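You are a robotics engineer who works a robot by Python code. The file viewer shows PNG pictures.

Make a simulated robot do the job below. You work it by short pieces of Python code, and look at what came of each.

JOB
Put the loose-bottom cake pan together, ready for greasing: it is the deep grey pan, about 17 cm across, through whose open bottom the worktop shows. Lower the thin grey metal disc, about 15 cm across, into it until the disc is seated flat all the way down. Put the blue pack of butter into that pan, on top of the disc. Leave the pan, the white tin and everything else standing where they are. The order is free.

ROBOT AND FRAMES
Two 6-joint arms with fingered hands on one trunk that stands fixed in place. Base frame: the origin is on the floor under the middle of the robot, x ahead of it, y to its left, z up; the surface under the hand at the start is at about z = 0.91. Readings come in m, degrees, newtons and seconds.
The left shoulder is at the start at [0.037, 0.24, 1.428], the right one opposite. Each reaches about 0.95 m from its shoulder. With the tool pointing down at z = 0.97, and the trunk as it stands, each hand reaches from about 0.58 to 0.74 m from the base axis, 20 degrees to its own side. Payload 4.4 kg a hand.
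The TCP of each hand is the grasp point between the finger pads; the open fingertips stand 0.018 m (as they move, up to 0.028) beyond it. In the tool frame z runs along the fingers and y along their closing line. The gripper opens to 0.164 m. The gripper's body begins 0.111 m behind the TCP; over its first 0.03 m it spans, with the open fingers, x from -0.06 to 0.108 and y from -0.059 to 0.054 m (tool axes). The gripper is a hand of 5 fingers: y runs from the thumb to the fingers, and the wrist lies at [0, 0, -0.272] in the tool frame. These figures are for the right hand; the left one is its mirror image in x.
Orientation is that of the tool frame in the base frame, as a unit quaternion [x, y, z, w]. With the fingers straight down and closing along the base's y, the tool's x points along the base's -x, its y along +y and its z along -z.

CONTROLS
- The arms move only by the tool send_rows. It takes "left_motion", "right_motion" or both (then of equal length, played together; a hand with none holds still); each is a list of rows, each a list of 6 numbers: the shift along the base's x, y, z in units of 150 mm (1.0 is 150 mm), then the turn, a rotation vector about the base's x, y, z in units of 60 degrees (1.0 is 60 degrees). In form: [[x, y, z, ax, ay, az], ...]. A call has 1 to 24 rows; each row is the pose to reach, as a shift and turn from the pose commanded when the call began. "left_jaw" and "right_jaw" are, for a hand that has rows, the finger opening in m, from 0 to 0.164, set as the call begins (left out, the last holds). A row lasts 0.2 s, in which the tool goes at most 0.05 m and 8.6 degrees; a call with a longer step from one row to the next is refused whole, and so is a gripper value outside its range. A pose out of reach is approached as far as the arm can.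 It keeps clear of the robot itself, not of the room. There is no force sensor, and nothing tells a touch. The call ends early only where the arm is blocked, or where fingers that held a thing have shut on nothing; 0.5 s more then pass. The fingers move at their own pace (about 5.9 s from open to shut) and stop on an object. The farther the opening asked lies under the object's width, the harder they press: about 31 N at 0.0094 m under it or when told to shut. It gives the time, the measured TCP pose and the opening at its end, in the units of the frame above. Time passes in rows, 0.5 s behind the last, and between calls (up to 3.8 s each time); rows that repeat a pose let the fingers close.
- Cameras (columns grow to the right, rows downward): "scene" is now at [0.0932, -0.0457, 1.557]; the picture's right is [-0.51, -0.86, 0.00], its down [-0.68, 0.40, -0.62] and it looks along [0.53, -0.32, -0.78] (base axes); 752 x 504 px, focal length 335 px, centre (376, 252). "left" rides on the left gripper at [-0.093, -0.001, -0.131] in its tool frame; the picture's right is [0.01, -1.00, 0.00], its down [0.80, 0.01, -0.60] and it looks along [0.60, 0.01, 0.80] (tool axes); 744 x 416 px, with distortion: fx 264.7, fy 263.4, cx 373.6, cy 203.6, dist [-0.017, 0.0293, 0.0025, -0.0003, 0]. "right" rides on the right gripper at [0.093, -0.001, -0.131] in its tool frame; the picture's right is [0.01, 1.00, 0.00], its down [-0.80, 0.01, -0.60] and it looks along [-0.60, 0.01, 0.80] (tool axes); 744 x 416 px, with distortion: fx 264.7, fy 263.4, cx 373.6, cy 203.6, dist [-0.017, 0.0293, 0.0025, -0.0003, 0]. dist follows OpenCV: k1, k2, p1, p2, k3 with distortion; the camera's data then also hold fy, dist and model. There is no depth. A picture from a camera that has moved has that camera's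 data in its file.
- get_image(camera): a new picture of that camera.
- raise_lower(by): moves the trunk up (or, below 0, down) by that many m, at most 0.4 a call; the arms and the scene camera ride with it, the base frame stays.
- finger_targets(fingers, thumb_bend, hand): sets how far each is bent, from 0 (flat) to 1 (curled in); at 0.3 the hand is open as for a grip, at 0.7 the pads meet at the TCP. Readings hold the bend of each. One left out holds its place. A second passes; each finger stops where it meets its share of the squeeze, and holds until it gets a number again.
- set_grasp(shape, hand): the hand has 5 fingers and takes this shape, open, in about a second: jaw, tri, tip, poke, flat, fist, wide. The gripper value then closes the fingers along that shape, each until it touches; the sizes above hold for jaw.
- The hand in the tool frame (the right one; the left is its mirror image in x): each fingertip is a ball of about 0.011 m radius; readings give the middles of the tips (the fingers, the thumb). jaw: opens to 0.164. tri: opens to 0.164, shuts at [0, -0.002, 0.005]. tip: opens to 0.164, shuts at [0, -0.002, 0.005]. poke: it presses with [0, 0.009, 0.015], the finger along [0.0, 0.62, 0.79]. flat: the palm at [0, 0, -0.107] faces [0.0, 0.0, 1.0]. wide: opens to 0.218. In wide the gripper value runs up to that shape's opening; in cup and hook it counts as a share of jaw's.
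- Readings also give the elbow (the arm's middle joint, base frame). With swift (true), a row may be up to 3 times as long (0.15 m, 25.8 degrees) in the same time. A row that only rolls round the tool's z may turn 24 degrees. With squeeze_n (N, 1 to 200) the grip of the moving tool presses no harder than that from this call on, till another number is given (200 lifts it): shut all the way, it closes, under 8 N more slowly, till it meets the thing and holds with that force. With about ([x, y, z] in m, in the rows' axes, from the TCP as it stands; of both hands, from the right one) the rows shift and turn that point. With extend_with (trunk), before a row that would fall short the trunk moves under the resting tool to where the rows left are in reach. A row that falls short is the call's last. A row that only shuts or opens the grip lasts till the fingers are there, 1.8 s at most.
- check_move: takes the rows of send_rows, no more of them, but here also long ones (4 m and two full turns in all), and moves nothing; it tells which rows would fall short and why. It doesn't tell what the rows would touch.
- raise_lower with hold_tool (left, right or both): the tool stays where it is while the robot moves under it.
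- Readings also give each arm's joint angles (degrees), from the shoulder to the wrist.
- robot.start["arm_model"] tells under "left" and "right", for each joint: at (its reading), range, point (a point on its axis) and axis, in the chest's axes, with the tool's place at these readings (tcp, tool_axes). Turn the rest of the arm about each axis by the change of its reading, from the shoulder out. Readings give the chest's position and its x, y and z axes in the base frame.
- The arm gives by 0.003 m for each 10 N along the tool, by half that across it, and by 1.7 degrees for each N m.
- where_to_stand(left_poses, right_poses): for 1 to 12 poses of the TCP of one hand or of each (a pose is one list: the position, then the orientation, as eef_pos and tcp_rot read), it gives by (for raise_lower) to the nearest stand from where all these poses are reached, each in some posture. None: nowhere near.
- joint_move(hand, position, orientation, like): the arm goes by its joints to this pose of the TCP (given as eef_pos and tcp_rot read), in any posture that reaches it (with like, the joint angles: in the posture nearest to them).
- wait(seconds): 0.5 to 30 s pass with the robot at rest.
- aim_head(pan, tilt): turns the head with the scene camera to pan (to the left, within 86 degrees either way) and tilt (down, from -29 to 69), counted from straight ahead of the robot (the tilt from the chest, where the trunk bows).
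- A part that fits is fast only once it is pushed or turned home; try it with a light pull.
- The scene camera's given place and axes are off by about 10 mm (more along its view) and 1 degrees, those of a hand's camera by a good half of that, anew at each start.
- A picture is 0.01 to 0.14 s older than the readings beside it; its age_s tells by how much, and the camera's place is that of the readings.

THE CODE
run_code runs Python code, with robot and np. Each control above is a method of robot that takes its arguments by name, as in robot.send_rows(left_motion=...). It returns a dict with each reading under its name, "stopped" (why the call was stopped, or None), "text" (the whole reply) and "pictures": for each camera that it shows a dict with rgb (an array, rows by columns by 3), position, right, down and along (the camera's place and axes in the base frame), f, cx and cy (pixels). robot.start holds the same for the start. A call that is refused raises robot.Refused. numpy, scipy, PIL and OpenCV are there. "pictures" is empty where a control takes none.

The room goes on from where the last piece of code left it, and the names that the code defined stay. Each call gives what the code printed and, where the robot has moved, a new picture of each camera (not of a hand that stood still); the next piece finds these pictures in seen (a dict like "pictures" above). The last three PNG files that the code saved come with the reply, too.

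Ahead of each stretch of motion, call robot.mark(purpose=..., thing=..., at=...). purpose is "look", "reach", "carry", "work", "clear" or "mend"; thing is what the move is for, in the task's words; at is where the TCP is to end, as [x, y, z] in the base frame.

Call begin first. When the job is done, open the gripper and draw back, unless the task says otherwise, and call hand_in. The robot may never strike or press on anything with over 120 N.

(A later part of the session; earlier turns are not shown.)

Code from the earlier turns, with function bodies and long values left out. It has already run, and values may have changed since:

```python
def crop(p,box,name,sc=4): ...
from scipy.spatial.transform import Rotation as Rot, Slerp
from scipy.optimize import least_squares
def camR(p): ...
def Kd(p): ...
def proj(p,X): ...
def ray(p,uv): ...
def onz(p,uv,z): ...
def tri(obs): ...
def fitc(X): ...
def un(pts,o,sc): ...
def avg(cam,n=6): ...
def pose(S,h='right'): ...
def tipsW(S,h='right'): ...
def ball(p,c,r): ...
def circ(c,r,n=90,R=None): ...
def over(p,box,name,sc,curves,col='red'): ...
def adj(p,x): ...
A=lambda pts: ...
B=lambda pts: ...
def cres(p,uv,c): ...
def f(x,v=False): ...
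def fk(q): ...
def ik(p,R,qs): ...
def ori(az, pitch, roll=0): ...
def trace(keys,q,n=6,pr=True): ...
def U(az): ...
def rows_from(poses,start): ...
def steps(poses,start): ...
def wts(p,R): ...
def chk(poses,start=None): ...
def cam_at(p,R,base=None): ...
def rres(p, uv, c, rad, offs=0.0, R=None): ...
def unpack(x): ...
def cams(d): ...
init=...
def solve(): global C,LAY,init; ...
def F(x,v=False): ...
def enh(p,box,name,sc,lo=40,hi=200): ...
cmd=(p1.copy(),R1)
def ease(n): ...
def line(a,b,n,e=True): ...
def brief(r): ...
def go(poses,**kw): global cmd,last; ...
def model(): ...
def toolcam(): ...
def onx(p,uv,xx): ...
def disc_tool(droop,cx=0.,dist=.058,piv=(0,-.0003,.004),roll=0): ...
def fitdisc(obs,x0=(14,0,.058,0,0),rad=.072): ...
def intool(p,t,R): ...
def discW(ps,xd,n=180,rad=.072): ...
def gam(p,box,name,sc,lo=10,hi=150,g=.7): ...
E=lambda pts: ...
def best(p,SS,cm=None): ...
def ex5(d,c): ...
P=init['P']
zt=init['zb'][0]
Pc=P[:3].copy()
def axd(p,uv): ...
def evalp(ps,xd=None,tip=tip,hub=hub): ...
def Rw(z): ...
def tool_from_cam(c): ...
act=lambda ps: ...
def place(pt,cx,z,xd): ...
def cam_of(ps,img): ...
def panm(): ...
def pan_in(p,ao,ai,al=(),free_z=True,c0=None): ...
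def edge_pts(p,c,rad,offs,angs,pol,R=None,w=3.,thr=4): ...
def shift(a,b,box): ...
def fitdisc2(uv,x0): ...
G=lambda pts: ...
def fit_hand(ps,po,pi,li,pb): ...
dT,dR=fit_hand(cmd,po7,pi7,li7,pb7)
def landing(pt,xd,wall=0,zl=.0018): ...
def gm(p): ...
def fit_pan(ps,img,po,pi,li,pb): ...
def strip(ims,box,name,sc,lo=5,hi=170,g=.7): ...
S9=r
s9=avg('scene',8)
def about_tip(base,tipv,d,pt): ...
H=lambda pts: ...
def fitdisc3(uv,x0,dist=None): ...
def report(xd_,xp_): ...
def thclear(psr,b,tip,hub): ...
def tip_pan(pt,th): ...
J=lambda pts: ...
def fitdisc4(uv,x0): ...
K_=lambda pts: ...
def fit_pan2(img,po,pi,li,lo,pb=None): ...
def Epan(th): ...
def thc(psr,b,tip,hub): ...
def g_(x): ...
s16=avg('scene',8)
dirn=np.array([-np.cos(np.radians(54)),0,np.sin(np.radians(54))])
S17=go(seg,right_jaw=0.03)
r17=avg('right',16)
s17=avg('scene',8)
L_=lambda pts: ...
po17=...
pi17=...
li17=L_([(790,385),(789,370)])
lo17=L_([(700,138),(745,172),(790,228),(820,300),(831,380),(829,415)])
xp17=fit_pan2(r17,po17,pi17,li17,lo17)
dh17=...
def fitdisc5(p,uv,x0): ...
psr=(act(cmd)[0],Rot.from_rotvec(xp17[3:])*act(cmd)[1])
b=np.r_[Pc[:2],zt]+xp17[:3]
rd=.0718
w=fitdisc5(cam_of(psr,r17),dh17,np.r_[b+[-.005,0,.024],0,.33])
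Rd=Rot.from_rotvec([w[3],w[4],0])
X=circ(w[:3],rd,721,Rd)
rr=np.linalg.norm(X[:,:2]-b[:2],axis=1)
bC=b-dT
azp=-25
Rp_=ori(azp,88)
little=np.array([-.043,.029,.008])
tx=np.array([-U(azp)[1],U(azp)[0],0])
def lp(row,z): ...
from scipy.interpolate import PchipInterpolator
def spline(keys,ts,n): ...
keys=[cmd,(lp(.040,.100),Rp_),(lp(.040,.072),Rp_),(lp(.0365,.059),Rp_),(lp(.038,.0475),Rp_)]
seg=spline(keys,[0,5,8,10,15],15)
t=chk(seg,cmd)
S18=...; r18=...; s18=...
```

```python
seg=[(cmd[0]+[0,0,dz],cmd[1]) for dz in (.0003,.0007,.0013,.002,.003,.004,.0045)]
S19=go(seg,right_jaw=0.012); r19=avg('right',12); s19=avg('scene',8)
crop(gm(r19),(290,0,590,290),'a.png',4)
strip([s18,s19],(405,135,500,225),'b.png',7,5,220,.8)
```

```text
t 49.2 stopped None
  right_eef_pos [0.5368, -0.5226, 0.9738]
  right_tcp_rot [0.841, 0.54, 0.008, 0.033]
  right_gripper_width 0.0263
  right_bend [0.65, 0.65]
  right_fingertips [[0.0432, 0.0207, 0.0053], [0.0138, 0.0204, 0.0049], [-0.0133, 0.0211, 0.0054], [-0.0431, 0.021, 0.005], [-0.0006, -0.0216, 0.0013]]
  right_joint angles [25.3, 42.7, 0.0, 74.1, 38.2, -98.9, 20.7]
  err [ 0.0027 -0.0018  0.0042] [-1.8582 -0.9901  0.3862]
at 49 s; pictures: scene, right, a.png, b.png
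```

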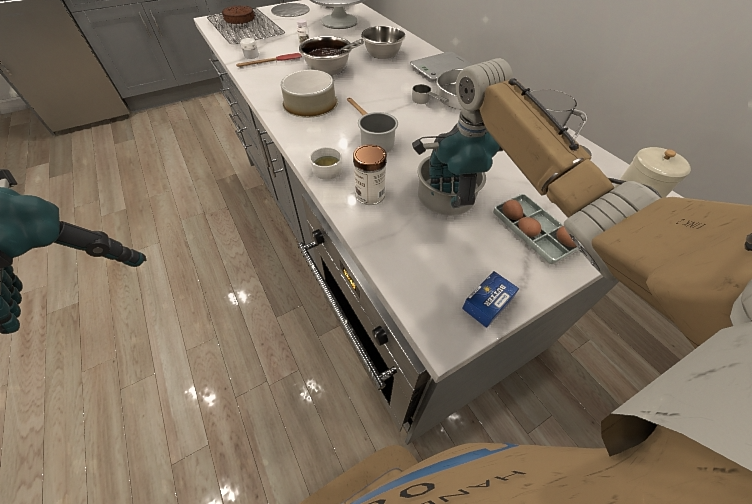

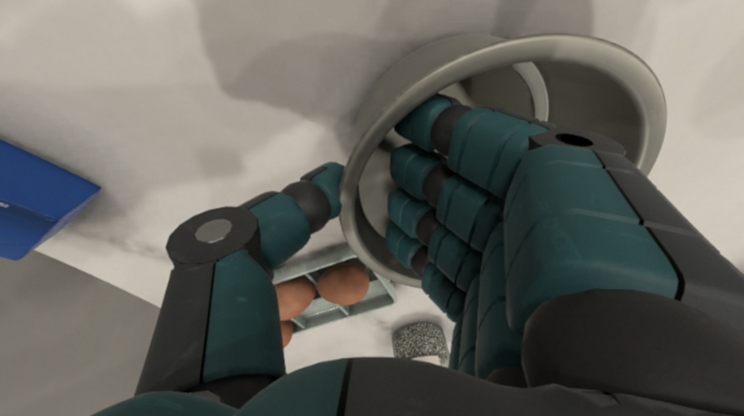

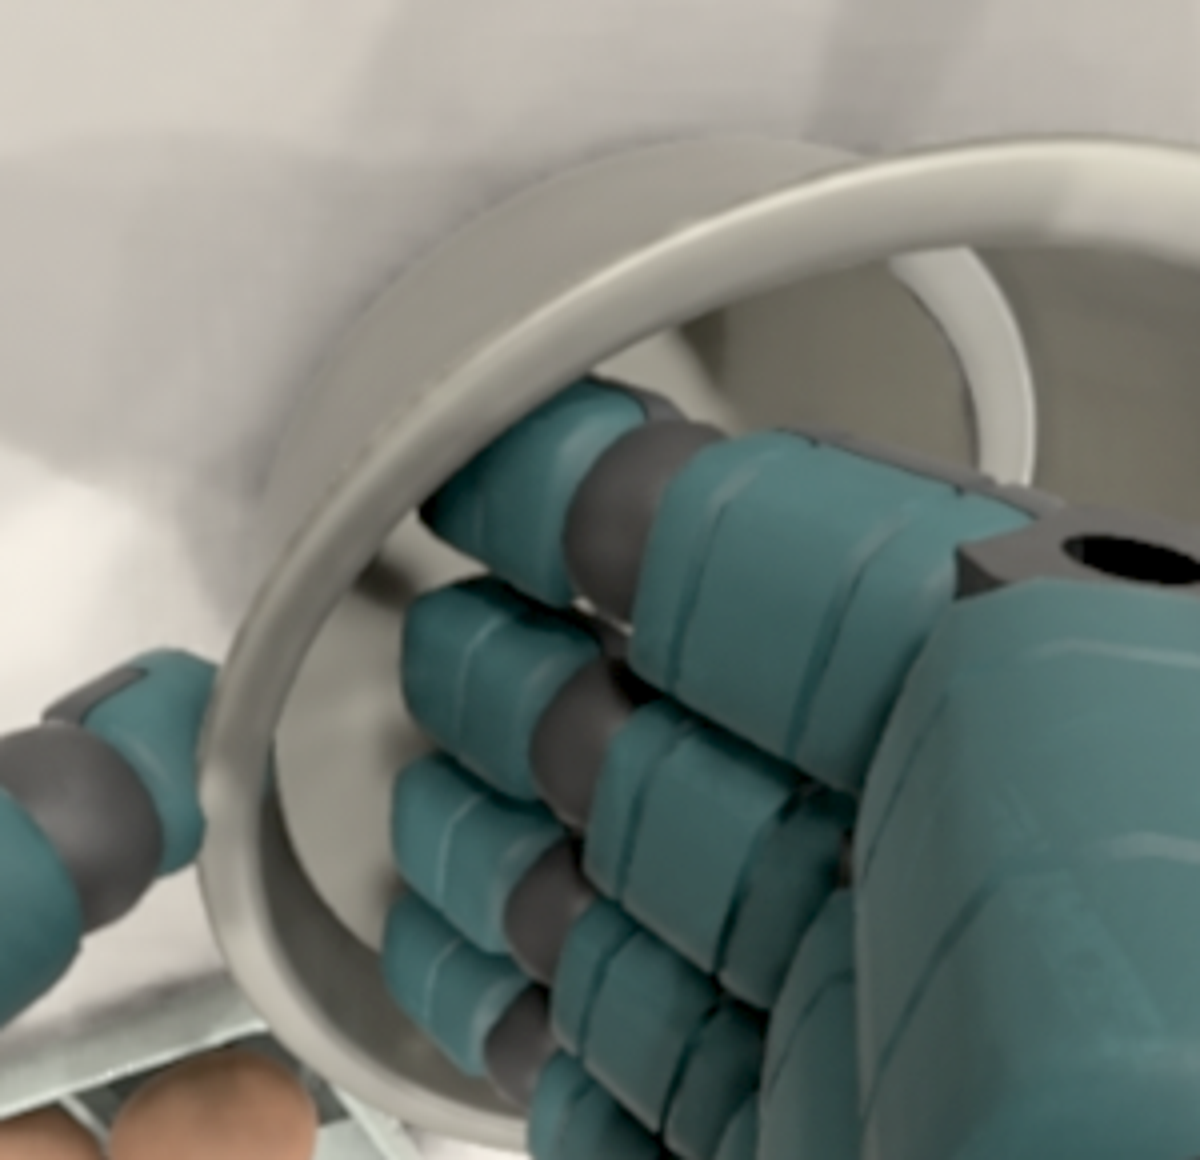

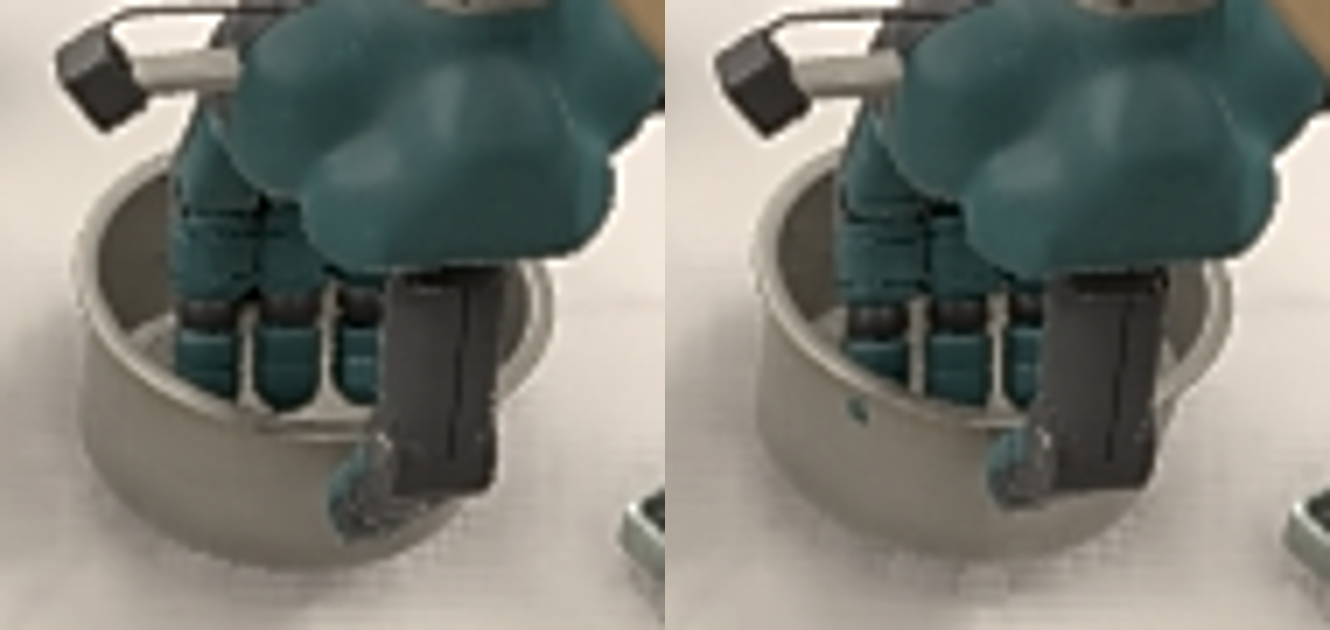

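```python
import itertools
def wedge(cases,steps_=9000):
    # cases: mu, alpha, azimuth, rho, hx, hy, F
    Cs=np.array(cases,float); mu=Cs[:,0]; al=np.radians(Cs[:,1]); B_=len(Cs)
    th=np.radians(20.3); r=.072
    def pt(a,rho): a=np.radians(a); return np.stack([rho*np.cos(a)*np.cos(th),rho*np.sin(a),-rho*np.cos(a)*np.sin(th)],-1)
    Pn=pt(np.array([123,-123,26,-26,0.]),r); rad=Pn[:,:2]+[-.005,0]; rad/=np.linalg.norm(rad,axis=1)[:,None]
    N=np.zeros((B_,5,3)); N[:,:2,:2]=-rad[:2]; N[:,2:4,:2]=-rad[2:4][None]*np.cos(al)[:,None,None]; N[:,2:4,2]=np.sin(al)[:,None]; N[:,4,2]=1
    Fp=pt(Cs[:,2],Cs[:,3]); Fv=np.c_[Cs[:,4],Cs[:,5],-np.ones(B_)]*Cs[:,6:7]
    u=np.zeros((B_,3)); w=np.zeros((B_,3)); vu=u.copy(); vw=w.copy(); Tt=np.zeros((B_,5,3)); Ii=r*r/2
    for i in range(steps_):
        s=np.clip((i-600)/3000,0,1)
        d=u[:,None]+np.cross(w[:,None],Pn[None]); dd=vu[:,None]+np.cross(vw[:,None],Pn[None])
        fn=np.maximum(-(d*N).sum(2),0); Tt-=dd-N*(dd*N).sum(2)[...,None]
        Tt*=np.minimum(1,mu[:,None]*fn/np.maximum(np.linalg.norm(Tt,axis=2),1e-12))[...,None]
        f=N*fn[...,None]+Tt
        vu=.9*vu+.04*(f.sum(1)+s*Fv+[0,0,-.7]); vw=.9*vw+.04*(np.cross(Pn[None],f).sum(1)+s*np.cross(Fp,Fv))/Ii
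        u+=vu; w+=vw
    dd=vu[:,None]+np.cross(vw[:,None],Pn[None]); vf=-(vu+np.cross(vw,Fp))[:,2]/Cs[:,6]
    return vf,dd[:,4,2]/Cs[:,6]
azs=[40,55,70,85,100,120,150,180]; hs=[(0,0),(-.3,0),(.3,0),(0,.3),(0,-.3),(-1,0),(-1.8,0)]; mus=[.25,.4,.6,.9]; als=[28,5]
cases=[(m,a,z,.058,h[0],h[1],10) for a in als for m in mus for h in hs for z in azs]
vf,vl=wedge(cases); k=0
for a in als:
    for m in mus:
        print('alpha',a,'mu',m,azs)
        for h in hs:
            print('   %-10s'%(h,),' '.join(('   .   ' if vf[k+j]<2e-3 else '%4.2f/%2d'%(max(vl[k+j]/vf[k+j],0),min(99,vf[k+j]*100))) for j in range(len(azs)))); k+=len(azs)
```

```text
alpha 28 mu 0.25 [40, 55, 70, 85, 100, 120, 150, 180]
   (0, 0)     0.00/ 7 0.00/13 0.00/15 0.00/11    .       .       .    1.17/ 2
   (-0.3, 0)  0.00/ 9 0.00/13 0.00/14 0.00/11    .       .       .    1.17/ 5
   (0.3, 0)   0.00/ 6 0.00/11 0.00/13 0.00/13    .       .       .       .   
   (0, 0.3)   0.00/ 7 0.00/10 0.00/12 0.00/11    .       .       .    1.17/ 2
   (0, -0.3)  0.00/ 9 0.00/13 0.00/14    .       .       .       .    1.17/ 2
   (-1, 0)    0.00/10 0.00/16 0.00/17 0.00/12    .       .    1.10/ 3 1.17/12
   (-1.8, 0)  0.00/ 9 0.00/18 0.00/22 0.00/18 0.00/ 8    .    1.14/ 8 1.17/20
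alpha 28 mu 0.4 [40, 55, 70, 85, 100, 120, 150, 180]
   (0, 0)     0.00/ 6 0.00/ 9    .       .       .       .       .       .   
   (-0.3, 0)  0.00/ 7 0.00/11 0.00/13    .       .       .       .       .   
   (0.3, 0)   0.00/ 3 0.00/ 6    .       .       .       .       .       .   
   (0, 0.3)   0.00/ 6 0.00/ 7 0.00/ 8    .       .       .       .       .   
   (0, -0.3)  0.00/ 7 0.00/11    .       .       .       .       .       .   
   (-1, 0)    0.00/ 6 0.00/ 9 0.00/ 7    .       .       .    1.05/ 1 1.17/10
   (-1.8, 0)  0.00/ 3 0.00/ 5 0.00/ 4    .       .       .    10.10/ 1 5.92/ 4
alpha 28 mu 0.6 [40, 55, 70, 85, 100, 120, 150, 180]
   (0, 0)     0.00/ 5 0.00/ 6 0.00/ 6    .       .       .       .       .   
   (-0.3, 0)  0.00/ 8 0.00/13 0.00/13    .       .       .       .       .   
   (0.3, 0)   0.00/ 0 0.00/ 3 0.00/ 3    .       .       .       .       .   
   (0, 0.3)   0.00/ 3 0.00/ 4 0.00/ 5    .       .       .       .       .   
   (0, -0.3)  0.00/ 5    .       .       .       .       .       .       .   
   (-1, 0)    0.00/ 4 0.00/ 5    .       .       .       .    3.77/ 3 1.88/11
   (-1.8, 0)     .       .       .       .       .       .    10.10/ 1 5.92/ 4
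alpha 28 mu 0.9 [40, 55, 70, 85, 100, 120, 150, 180]
   (0, 0)     0.00/ 2 0.00/ 3 0.00/ 3    .       .       .       .       .   
   (-0.3, 0)  0.00/ 6 0.00/10 0.00/11    .       .       .       .       .   
   (0.3, 0)      .       .       .       .       .       .       .       .   
   (0, 0.3)      .    0.29/ 0 2.82/ 0 3.05/ 0    .       .       .       .   
   (0, -0.3)     .       .       .       .       .       .       .       .   
   (-1, 0)    0.00/ 4    .       .       .       .       .    10.10/ 1 5.92/ 3
   (-1.8, 0)     .       .       .       .       .       .    10.10/ 1 5.92/ 4
alpha 5 mu 0.25 [40, 55, 70, 85, 100, 120, 150, 180]
   (0, 0)        .       .       .       .       .       .       .       .   
   (-0.3, 0)  0.00/ 0 0.00/ 0    .       .       .       .       .       .   
   (0.3, 0)      .       .       .       .       .       .       .       .   
   (0, 0.3)      .       .       .       .       .       .       .       .   
   (0, -0.3)  0.00/ 1 0.00/ 1    .       .       .       .       .       .   
   (-1, 0)    0.00/ 1 0.00/ 1    .       .       .       .       .       .   
   (-1.8, 0)  0.00/ 3 0.00/ 2 0.00/ 0    .       .       .       .       .   
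alpha 5 mu 0.4 [40, 55, 70, 85, 100, 120, 150, 180]
   (0, 0)        .       .       .       .       .       .       .       .   
   (-0.3, 0)     .       .       .       .       .       .       .       .   
   (0.3, 0)      .       .       .       .       .       .       .       .   
   (0, 0.3)      .       .       .       .       .       .       .       .   
   (0, -0.3)     .       .       .       .       .       .       .       .   
   (-1, 0)    0.00/ 0    .       .       .       .       .       .       .   
   (-1.8, 0)     .       .       .       .       .       .       .       .   
alpha 5 mu 0.6 [40, 55, 70, 85, 100, 120, 150, 180]
   (0, 0)        .       .       .       .       .       .       .       .   
   (-0.3, 0)     .       .       .       .       .       .       .       .   
   (0.3, 0)      .       .       .       .       .       .       .       .   
   (0, 0.3)      .       .       .       .       .       .       .       .   
   (0, -0.3)     .       .       .       .       .       .       .       .   
   (-1, 0)       .       .       .       .       .       .       .       .   
   (-1.8, 0)     .       .       .       .       .       .       .       .   
alpha 5 mu 0.9 [40, 55, 70, 85, 100, 120, 150, 180]
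   (0, 0)        .       .       .       .       .       .       .       .   
   (-0.3, 0)     .       .       .       .       .       .       .       .   
   (0.3, 0)      .       .       .       .       .       .       .       .   
   (0, 0.3)      .       .       .       .       .       .       .       .   
   (0, -0.3)     .       .       .       .       .       .       .       .   
   (-1, 0)       .       .       .       .       .       .       .       .   
   (-1.8, 0)     .       .       .       .       .       .       .       .
at 49 s; pictures: none, as the robot has not moved
```

```python
r19=avg('right',20)
crop(gm(r18),(325,5,685,295),'a.png',4)
crop(gm(r19),(325,5,685,295),'b.png',4)
strip([r18,r19],(492,38,560,128),'c.png',10,20,130,1)
```

```text
at 49 s; pictures: a.png, b.png, c.png
```

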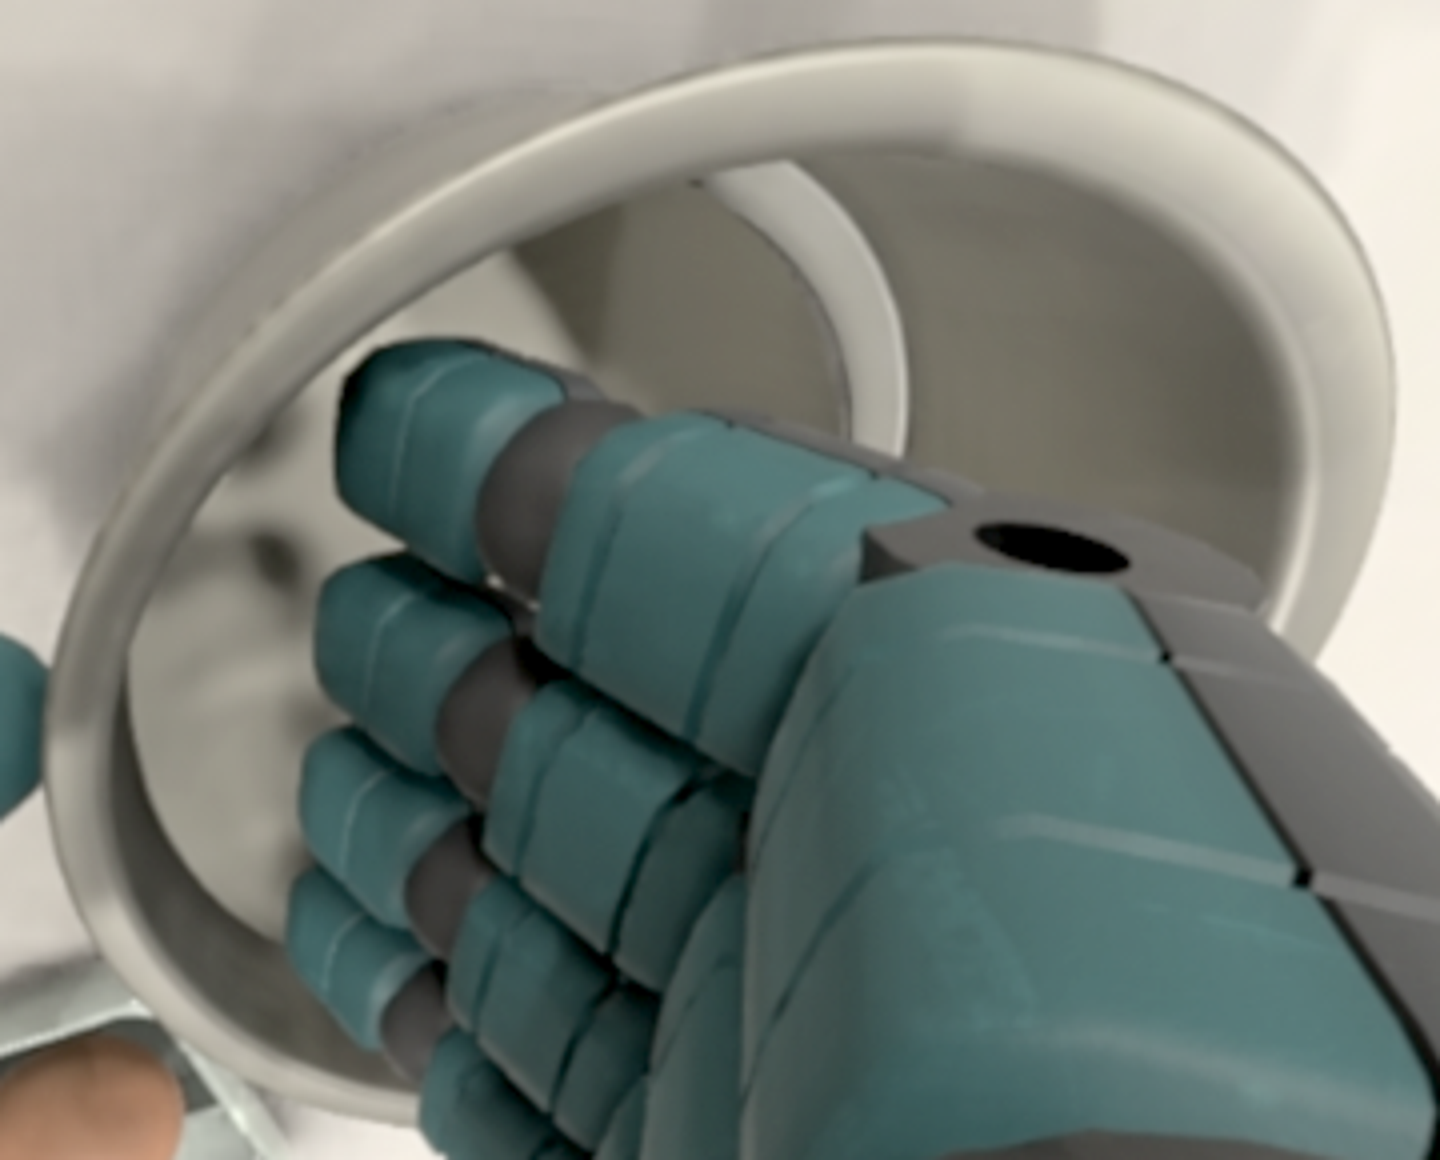

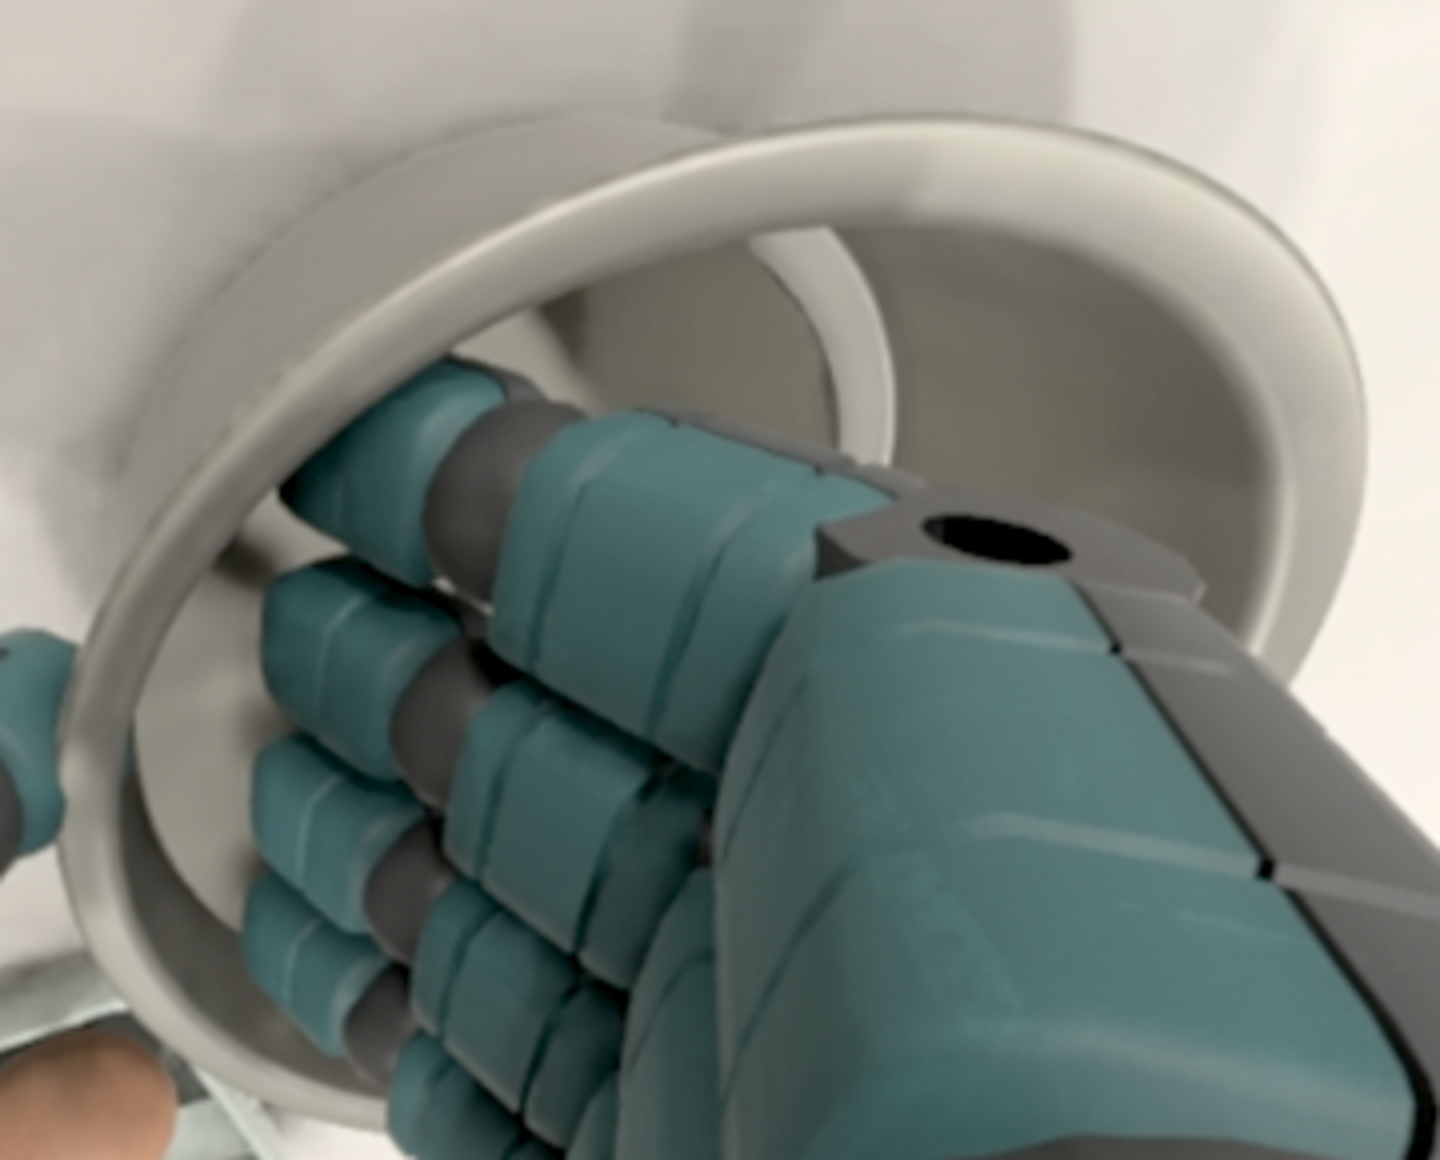

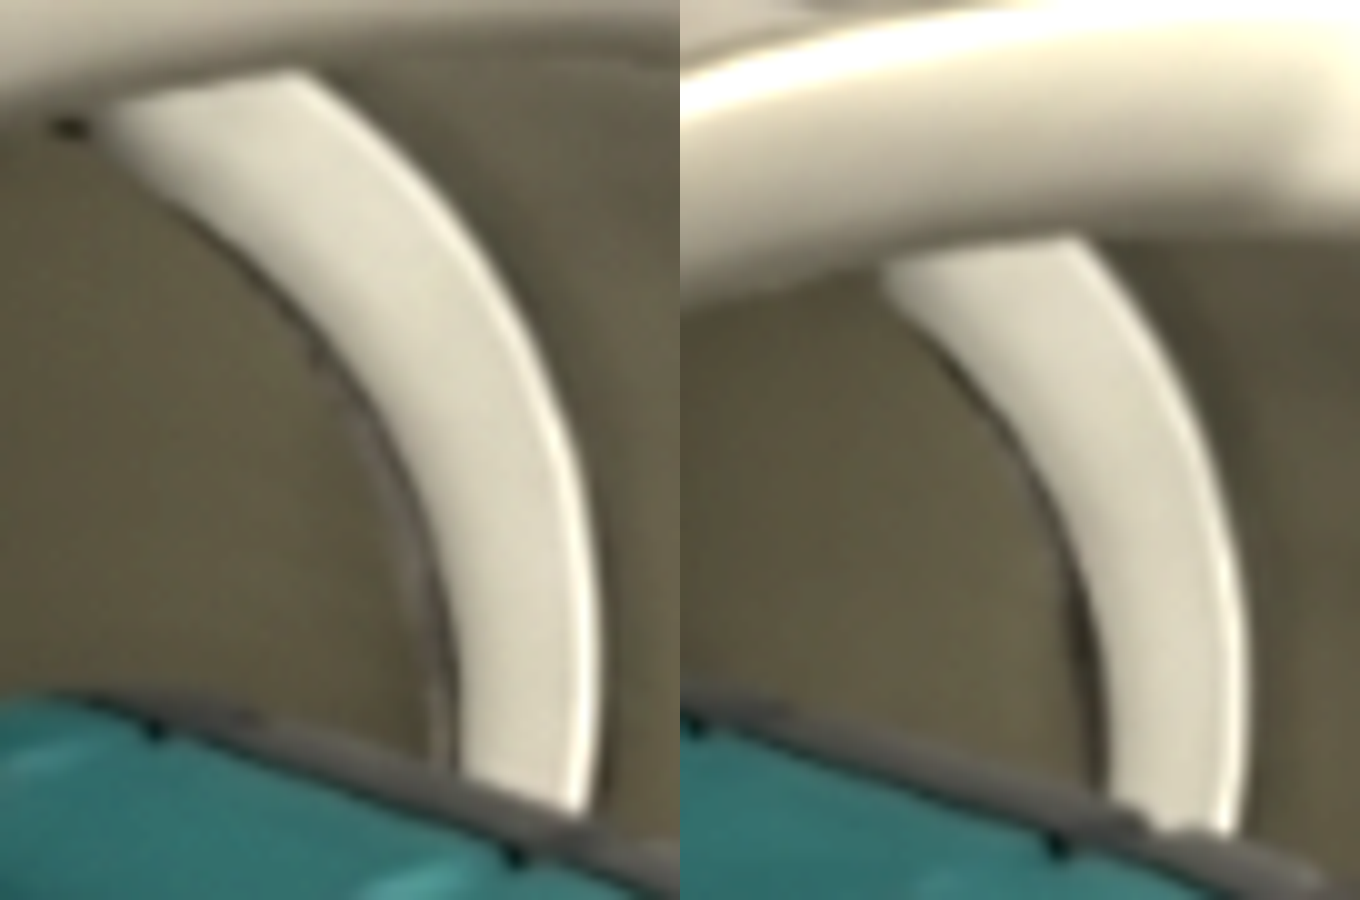

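```python
M_=lambda pts:un(pts,(325,5),4)
def fit_both(img,SS,po,pi,li,lo,pb,dh):
    psm=best(img,SS)['tcp']; psm=(psm[0]+dT,psm[1]); pcam=cam_of(psm,img)
    def g_(x):
        Rp=Rot.from_rotvec([x[3],x[4],0]); b=np.r_[Pc[:2],zt]+x[:3]; up=Rp.apply([0,0,1.]); c=b+up*(Pc[2]-zt)
        return np.r_[rres(pcam,po,c,P[3],P[4]+.0004,Rp)/.8,rres(pcam,pi,c,P[3],-P[4]-.0005,Rp)/1.2,rres(pcam,li,b+up*.0015,.0642,0,Rp)/.4,rres(pcam,lo,b+up*.002,.0738,0,Rp)/.4,rres(pcam,pb,b,.0748,0,Rp)/1]
    s=least_squares(g_,np.zeros(5),x_scale=.001); xq=s.x; print('pan base',xq[:3],'tilt',np.degrees(xq[3:]),np.std(s.fun).round(2))
    Rp=Rot.from_rotvec([xq[3],xq[4],0]); bb=np.r_[Pc[:2],zt]+xq[:3]; pp=intool(pcam,bb,Rp)
    w=fitdisc5(pp,dh,[-.005,0,.026,0,.35]); X=circ(w[:3],rd,721,Rot.from_rotvec([w[3],w[4],0]))
    print('centre',w[:3],'tilt',np.degrees(w[3:]),'low',X[X[:,2].argmin()],'high',X[X[:,2].argmax()])
    T=Rp.inv().apply(psm[0]+psm[1].apply(np.array(SS['right_fingertips']))-bb); print('tips',T,np.linalg.norm(T[:,:2],axis=1),'off disc',Rot.from_rotvec([w[3],w[4],0]).inv().apply(T-w[:3])[:,2])
    return xq,w
A18=fit_both(r18,S18,M_([(930,37),(800,50),(660,85),(530,138),(1070,50),(1200,96),(1310,182),(1378,290),(1396,400),(1375,540),(1325,655),(60,640),(44,750),(60,870),(115,980),(200,1060),(300,1108),(410,1127)]),
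 M_([(900,150),(760,163),(620,200),(490,258),(370,330),(260,430),(180,540),(133,650),(1040,166),(1160,218),(1250,305),(1290,430),(1278,570),(112,780),(135,900),(200,1000),(300,1068),(400,1092)]),
 un([(250,250),(340,350),(410,470),(450,600),(462,740)],(492,38),10),un([(340,100),(450,215),(540,355),(592,520),(602,680),(592,790)],(492,38),10),M_([(540,90),(430,120),(320,185),(235,275),(175,380)]),
 np.r_[M_([(128,680),(133,750),(158,830),(205,900),(275,944)]),un([(300,345),(360,460),(405,590),(428,740)],(492,38),10)])
A19=fit_both(r19,S19,M_([(950,113),(810,124),(670,157),(530,210),(1080,127),(1200,172),(1295,250),(1352,345),(1368,440),(1350,560),(1300,680),(80,650),(58,840),(70,900),(125,1005),(200,1072),(290,1114),(380,1129)]),
 M_([(900,226),(770,233),(630,270),(500,325),(380,402),(270,495),(190,595),(140,700),(1030,240),(1140,285),(1225,365),(1264,480),(1248,630),(120,810),(140,910),(200,1005),(290,1068),(375,1096)]),
 un([(960-680,350),(1030-680,450),(1080-680,560),(1105-680,670),(1110-680,780)],(492,38),10),un([(1110-680,270),(1180-680,380),(1232-680,520),(1252-680,680),(1243-680,810)],(492,38),10),M_([(590,114),(450,140),(330,205),(225,305),(150,420)]),
 np.r_[M_([(134,730),(142,790),(165,855),(200,905),(238,935)]),un([(1055-680,590),(1070-680,690),(1085-680,780)],(492,38),10)])
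```

```text
tcp est [[0.5366, -0.5217, 0.9737], [0.5351, -0.5222, 0.9738]]
pan base [0.0064 0.0009 0.0003] tilt [-0.2215  0.1808] 1.02
[ 0.2 -0.2 -0.5  0.9 -0.4  0.3 -0.5 -0.2  0.3] [0.0003 0.0009 0.0005 0.0207 0.011 ]
centre [-0.0065 -0.0025  0.0258] tilt [ 1.4739 19.1695] low [ 0.061  -0.0079  0.0022] high [-0.0741  0.0028  0.0495]
tips [[-0.014   0.0536  0.0557]
 [-0.0266  0.0275  0.0578]
 [-0.0383  0.002   0.0573]
 [-0.0496 -0.024   0.0576]
 [-0.0871  0.0399  0.0564]] [0.0554 0.0382 0.0383 0.0551 0.0958] off disc [0.0243 0.0228 0.0192 0.0165 0.0014]
tcp est [[0.5368, -0.5226, 0.9738], [0.5352, -0.5222, 0.973]]
pan base [ 0.0054 -0.0027  0.0006] tilt [1.4473 0.0303] 0.84
[ 0.2 -0.3 -0.   0.4 -0.2  0.3 -0.8  0.5] [0.0005 0.0022 0.0012 0.0309 0.022 ]
centre [-0.0062 -0.0029  0.0255] tilt [ 1.1218 18.9663] low [ 0.0615 -0.007   0.0021] high [-0.074   0.0013  0.0489]
tips [[-0.0205  0.0619  0.0543]
 [-0.033   0.0354  0.056 ]
 [-0.0436  0.0105  0.0568]
 [-0.0562 -0.0165  0.0586]
 [-0.0773  0.0399  0.0571]] [0.0652 0.0484 0.0449 0.0585 0.087 ] off disc [0.0214 0.0194 0.0172 0.0153 0.006 ]
at 49 s; pictures: none, as the robot has not moved
```

```python
hx=[0,-.3,-.5,-.75,-1,-1.4,-1.8]; mus=[.2,.3,.4,.5,.7,1.]
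cases=[(m,a,180,rho_,h,0,20) for rho_ in (.049,.061) for a in (28,22) for m in mus for h in hx]
vf,vl=wedge(cases); k=0
for rho_ in (.049,.061):
  for a in (28,22):
    print('rho',rho_,'alpha',a,hx)
    for m in mus:
        print('   mu',m,' '.join(('  . ' if vf[k+j]<2e-3 else '%4d'%(min(99,vf[k+j]*100))) for j in range(len(hx)))); k+=len(hx)
def fit_con(pp,dh):
    def mk(x):
        th,ps,s_,zl=x; n=np.array([np.cos(ps),np.sin(ps),0]); return -s_*n+[0,0,zl+rd*np.sin(th)],Rot.from_rotvec(th*np.array([-n[1],n[0],0]))
    def g(x): c,R=mk(x); return np.r_[rres(pp,dh,c,rd-.0007,.0007,R)/.4,(x[3]-.0008)/.001]
    s=least_squares(g,[.35,0,.005,.001],x_scale=.001); print(np.degrees(s.x[:2]),s.x[2:],'xlow',rd*np.cos(s.x[0])-s.x[2],np.round(s.fun,1))
fit_con(intool(cam_of(psr,r17),b,Rot.identity()),dh17)
for img,SS,A_,dh in ((r18,S18,A18,np.r_[M_([(128,680),(133,750),(158,830),(205,900),(275,944)]),un([(300,345),(360,460),(405,590),(428,740)],(492,38),10)]),(r19,S19,A19,np.r_[M_([(134,730),(142,790),(165,855),(200,905),(238,935)]),un([(1055-680,590),(1070-680,690),(1085-680,780)],(492,38),10)])):
    psm=best(img,SS)['tcp']; xq=A_[0]; fit_con(intool(cam_of((psm[0]+dT,psm[1]),img),np.r_[Pc[:2],zt]+xq[:3],Rot.from_rotvec([xq[3],xq[4],0])),dh)
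c=adj(gm(s17),init['xs']); over(c,(430,135,515,200),'a.png',13,[ball(c,k,.011) for k in tipsW(S17)])
c=adj(gm(s9),init['xs']); over(c,(425,135,510,200),'b.png',13,[ball(c,k,.011) for k in tipsW(S9)])
```

```text
rho 0.049 alpha 28 [0, -0.3, -0.5, -0.75, -1, -1.4, -1.8]
   mu 0.2    2    3    4    5    6    7    8
   mu 0.3   .    .    .    .     1    5    9
   mu 0.4   .    .    .    .    .     8    1
   mu 0.5   .    .    .    .    .     1    1
   mu 0.7   .    .    .    .     1    1    1
   mu 1.0   .    .    .     0    1    1    1
rho 0.049 alpha 22 [0, -0.3, -0.5, -0.75, -1, -1.4, -1.8]
   mu 0.2   .    .    .    .    .    .     1
   mu 0.3   .    .    .    .    .    .     3
   mu 0.4   .    .    .    .    .     3    1
   mu 0.5   .    .    .    .    .     1    1
   mu 0.7   .    .    .    .     1    1    1
   mu 1.0   .    .    .    .     1    1    1
rho 0.061 alpha 28 [0, -0.3, -0.5, -0.75, -1, -1.4, -1.8]
   mu 0.2   13   15   17   19   21   24   27
   mu 0.3    0    5    8   12   16   22   27
   mu 0.4   .    .     3   10   17   21    6
   mu 0.5   .    .    .    12   22    5    6
   mu 0.7   .    .    .    18    5    5    6
   mu 1.0   .    .    .     4    5    5    6
rho 0.061 alpha 22 [0, -0.3, -0.5, -0.75, -1, -1.4, -1.8]
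   mu 0.2   .    .    .     1    3    6    9
   mu 0.3   .    .    .    .     2    7   12
   mu 0.4   .    .    .    .     4   11    6
   mu 0.5   .    .    .    .     7    5    6
   mu 0.7   .    .    .     8    5    5    6
   mu 1.0   .    .    .     4    5    5    6
[20.3469  8.814 ] [0.005  0.0015] xlow 0.06227226334848566 [-0.   0.4 -0.1  0.   0.   0.2  0.  -0.4  0.2  0.5 -0.2  0.3  0.7]
tcp est [[0.5366, -0.5217, 0.9737], [0.5351, -0.5222, 0.9738]]
[20.6725  1.892 ] [0.0059 0.0016] xlow 0.06127747852743523 [-1.  -0.   0.6  1.6 -1.4 -0.7 -0.5  0.4  1.   0.8]
tcp est [[0.5368, -0.5226, 0.9738], [0.5352, -0.5222, 0.973]]
[20.6141 -0.5553] [0.0056 0.0017] xlow 0.06159894684852965 [-0.4 -0.   0.5  0.6 -0.6 -0.2 -0.6  1.2  0.9]
at 49 s; pictures: a.png, b.png
```

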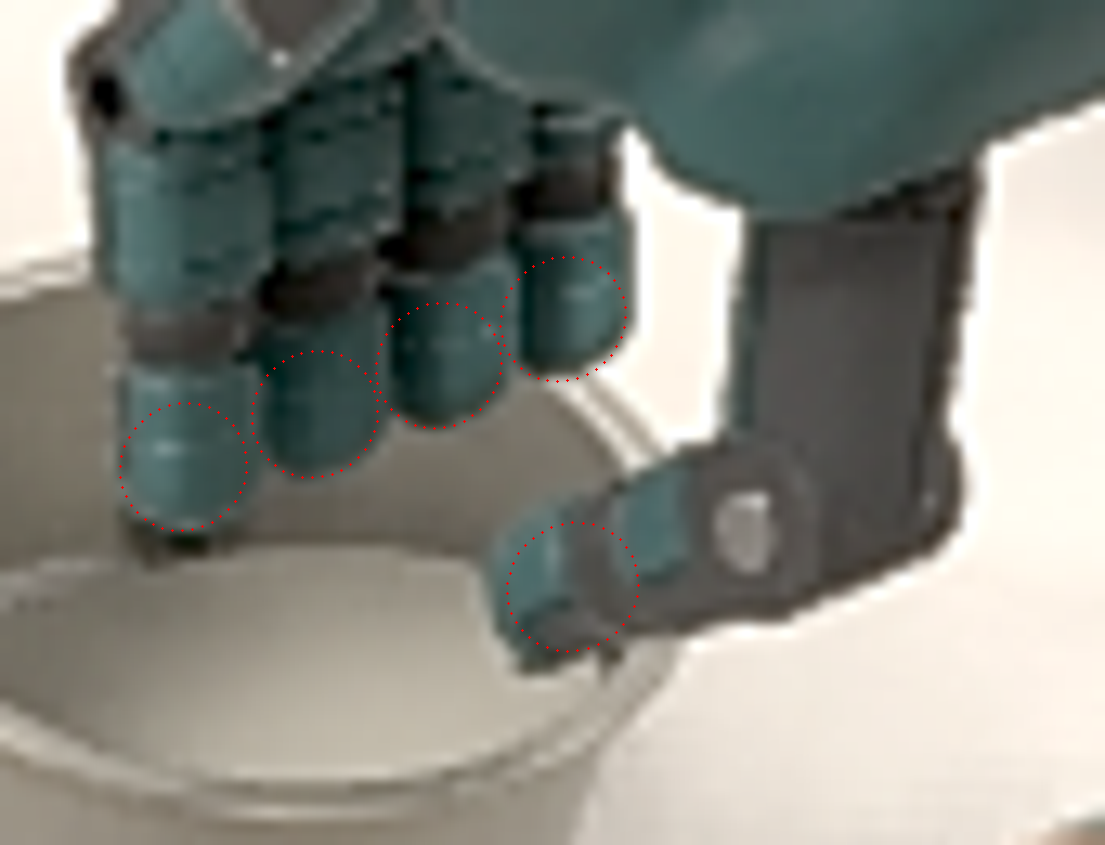

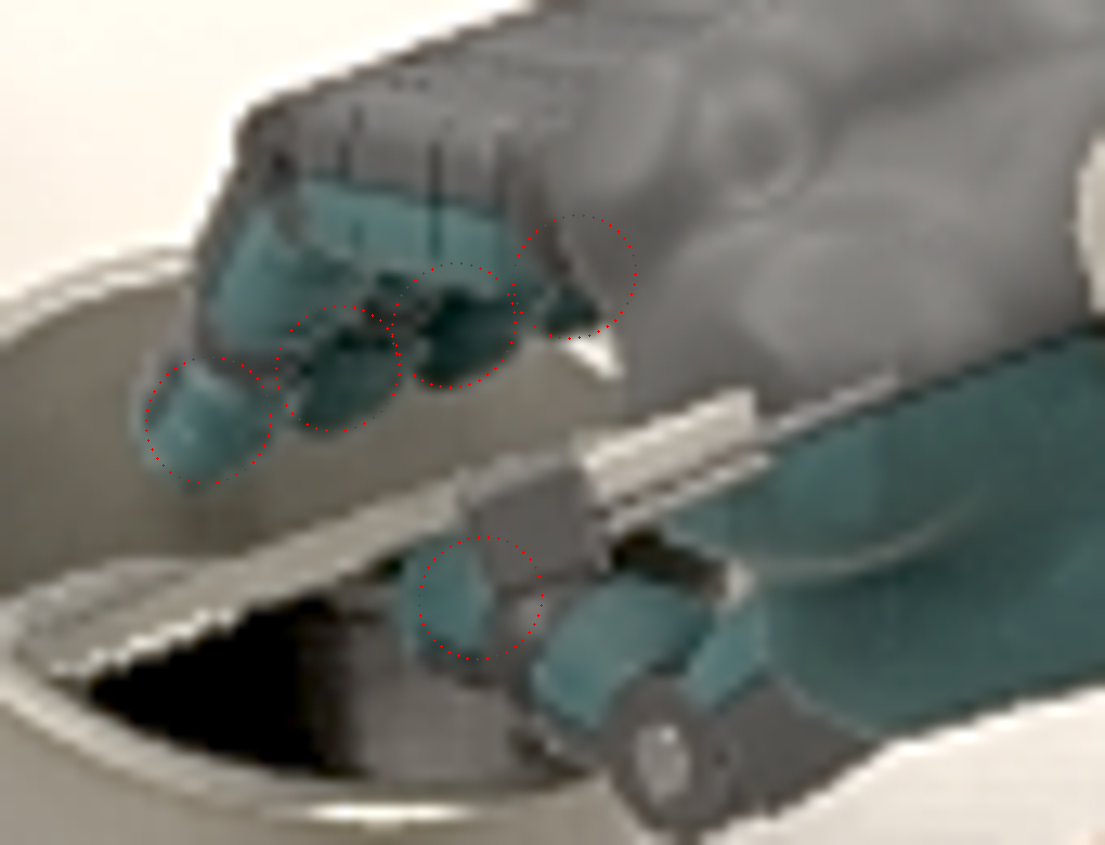

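```python
import inspect
from PIL import Image
print(cmd)
a=robot.get_image(camera='scene'); b=robot.get_image(camera='right')
print(a.keys())
print(a['text'][:2500])
Image.fromarray(a['pictures']['scene']['rgb']).resize((1504,1008),Image.LANCZOS).save('s.png')
Image.fromarray(b['pictures']['right']['rgb']).resize((1488,832),Image.LANCZOS).save('r.png')
import time
```

```text
(array([ 0.5341, -0.5208,  0.9696]), Rotation.from_matrix(array([[ 0.4226,  0.9058,  0.0316],
                            [ 0.9063, -0.4224, -0.0147],
                            [ 0.    ,  0.0349, -0.9994]])))
dict_keys(['stopped', 'text', 'taken', 'pictures'])
taken
at 49 s; pictures: s.png, r.png
```

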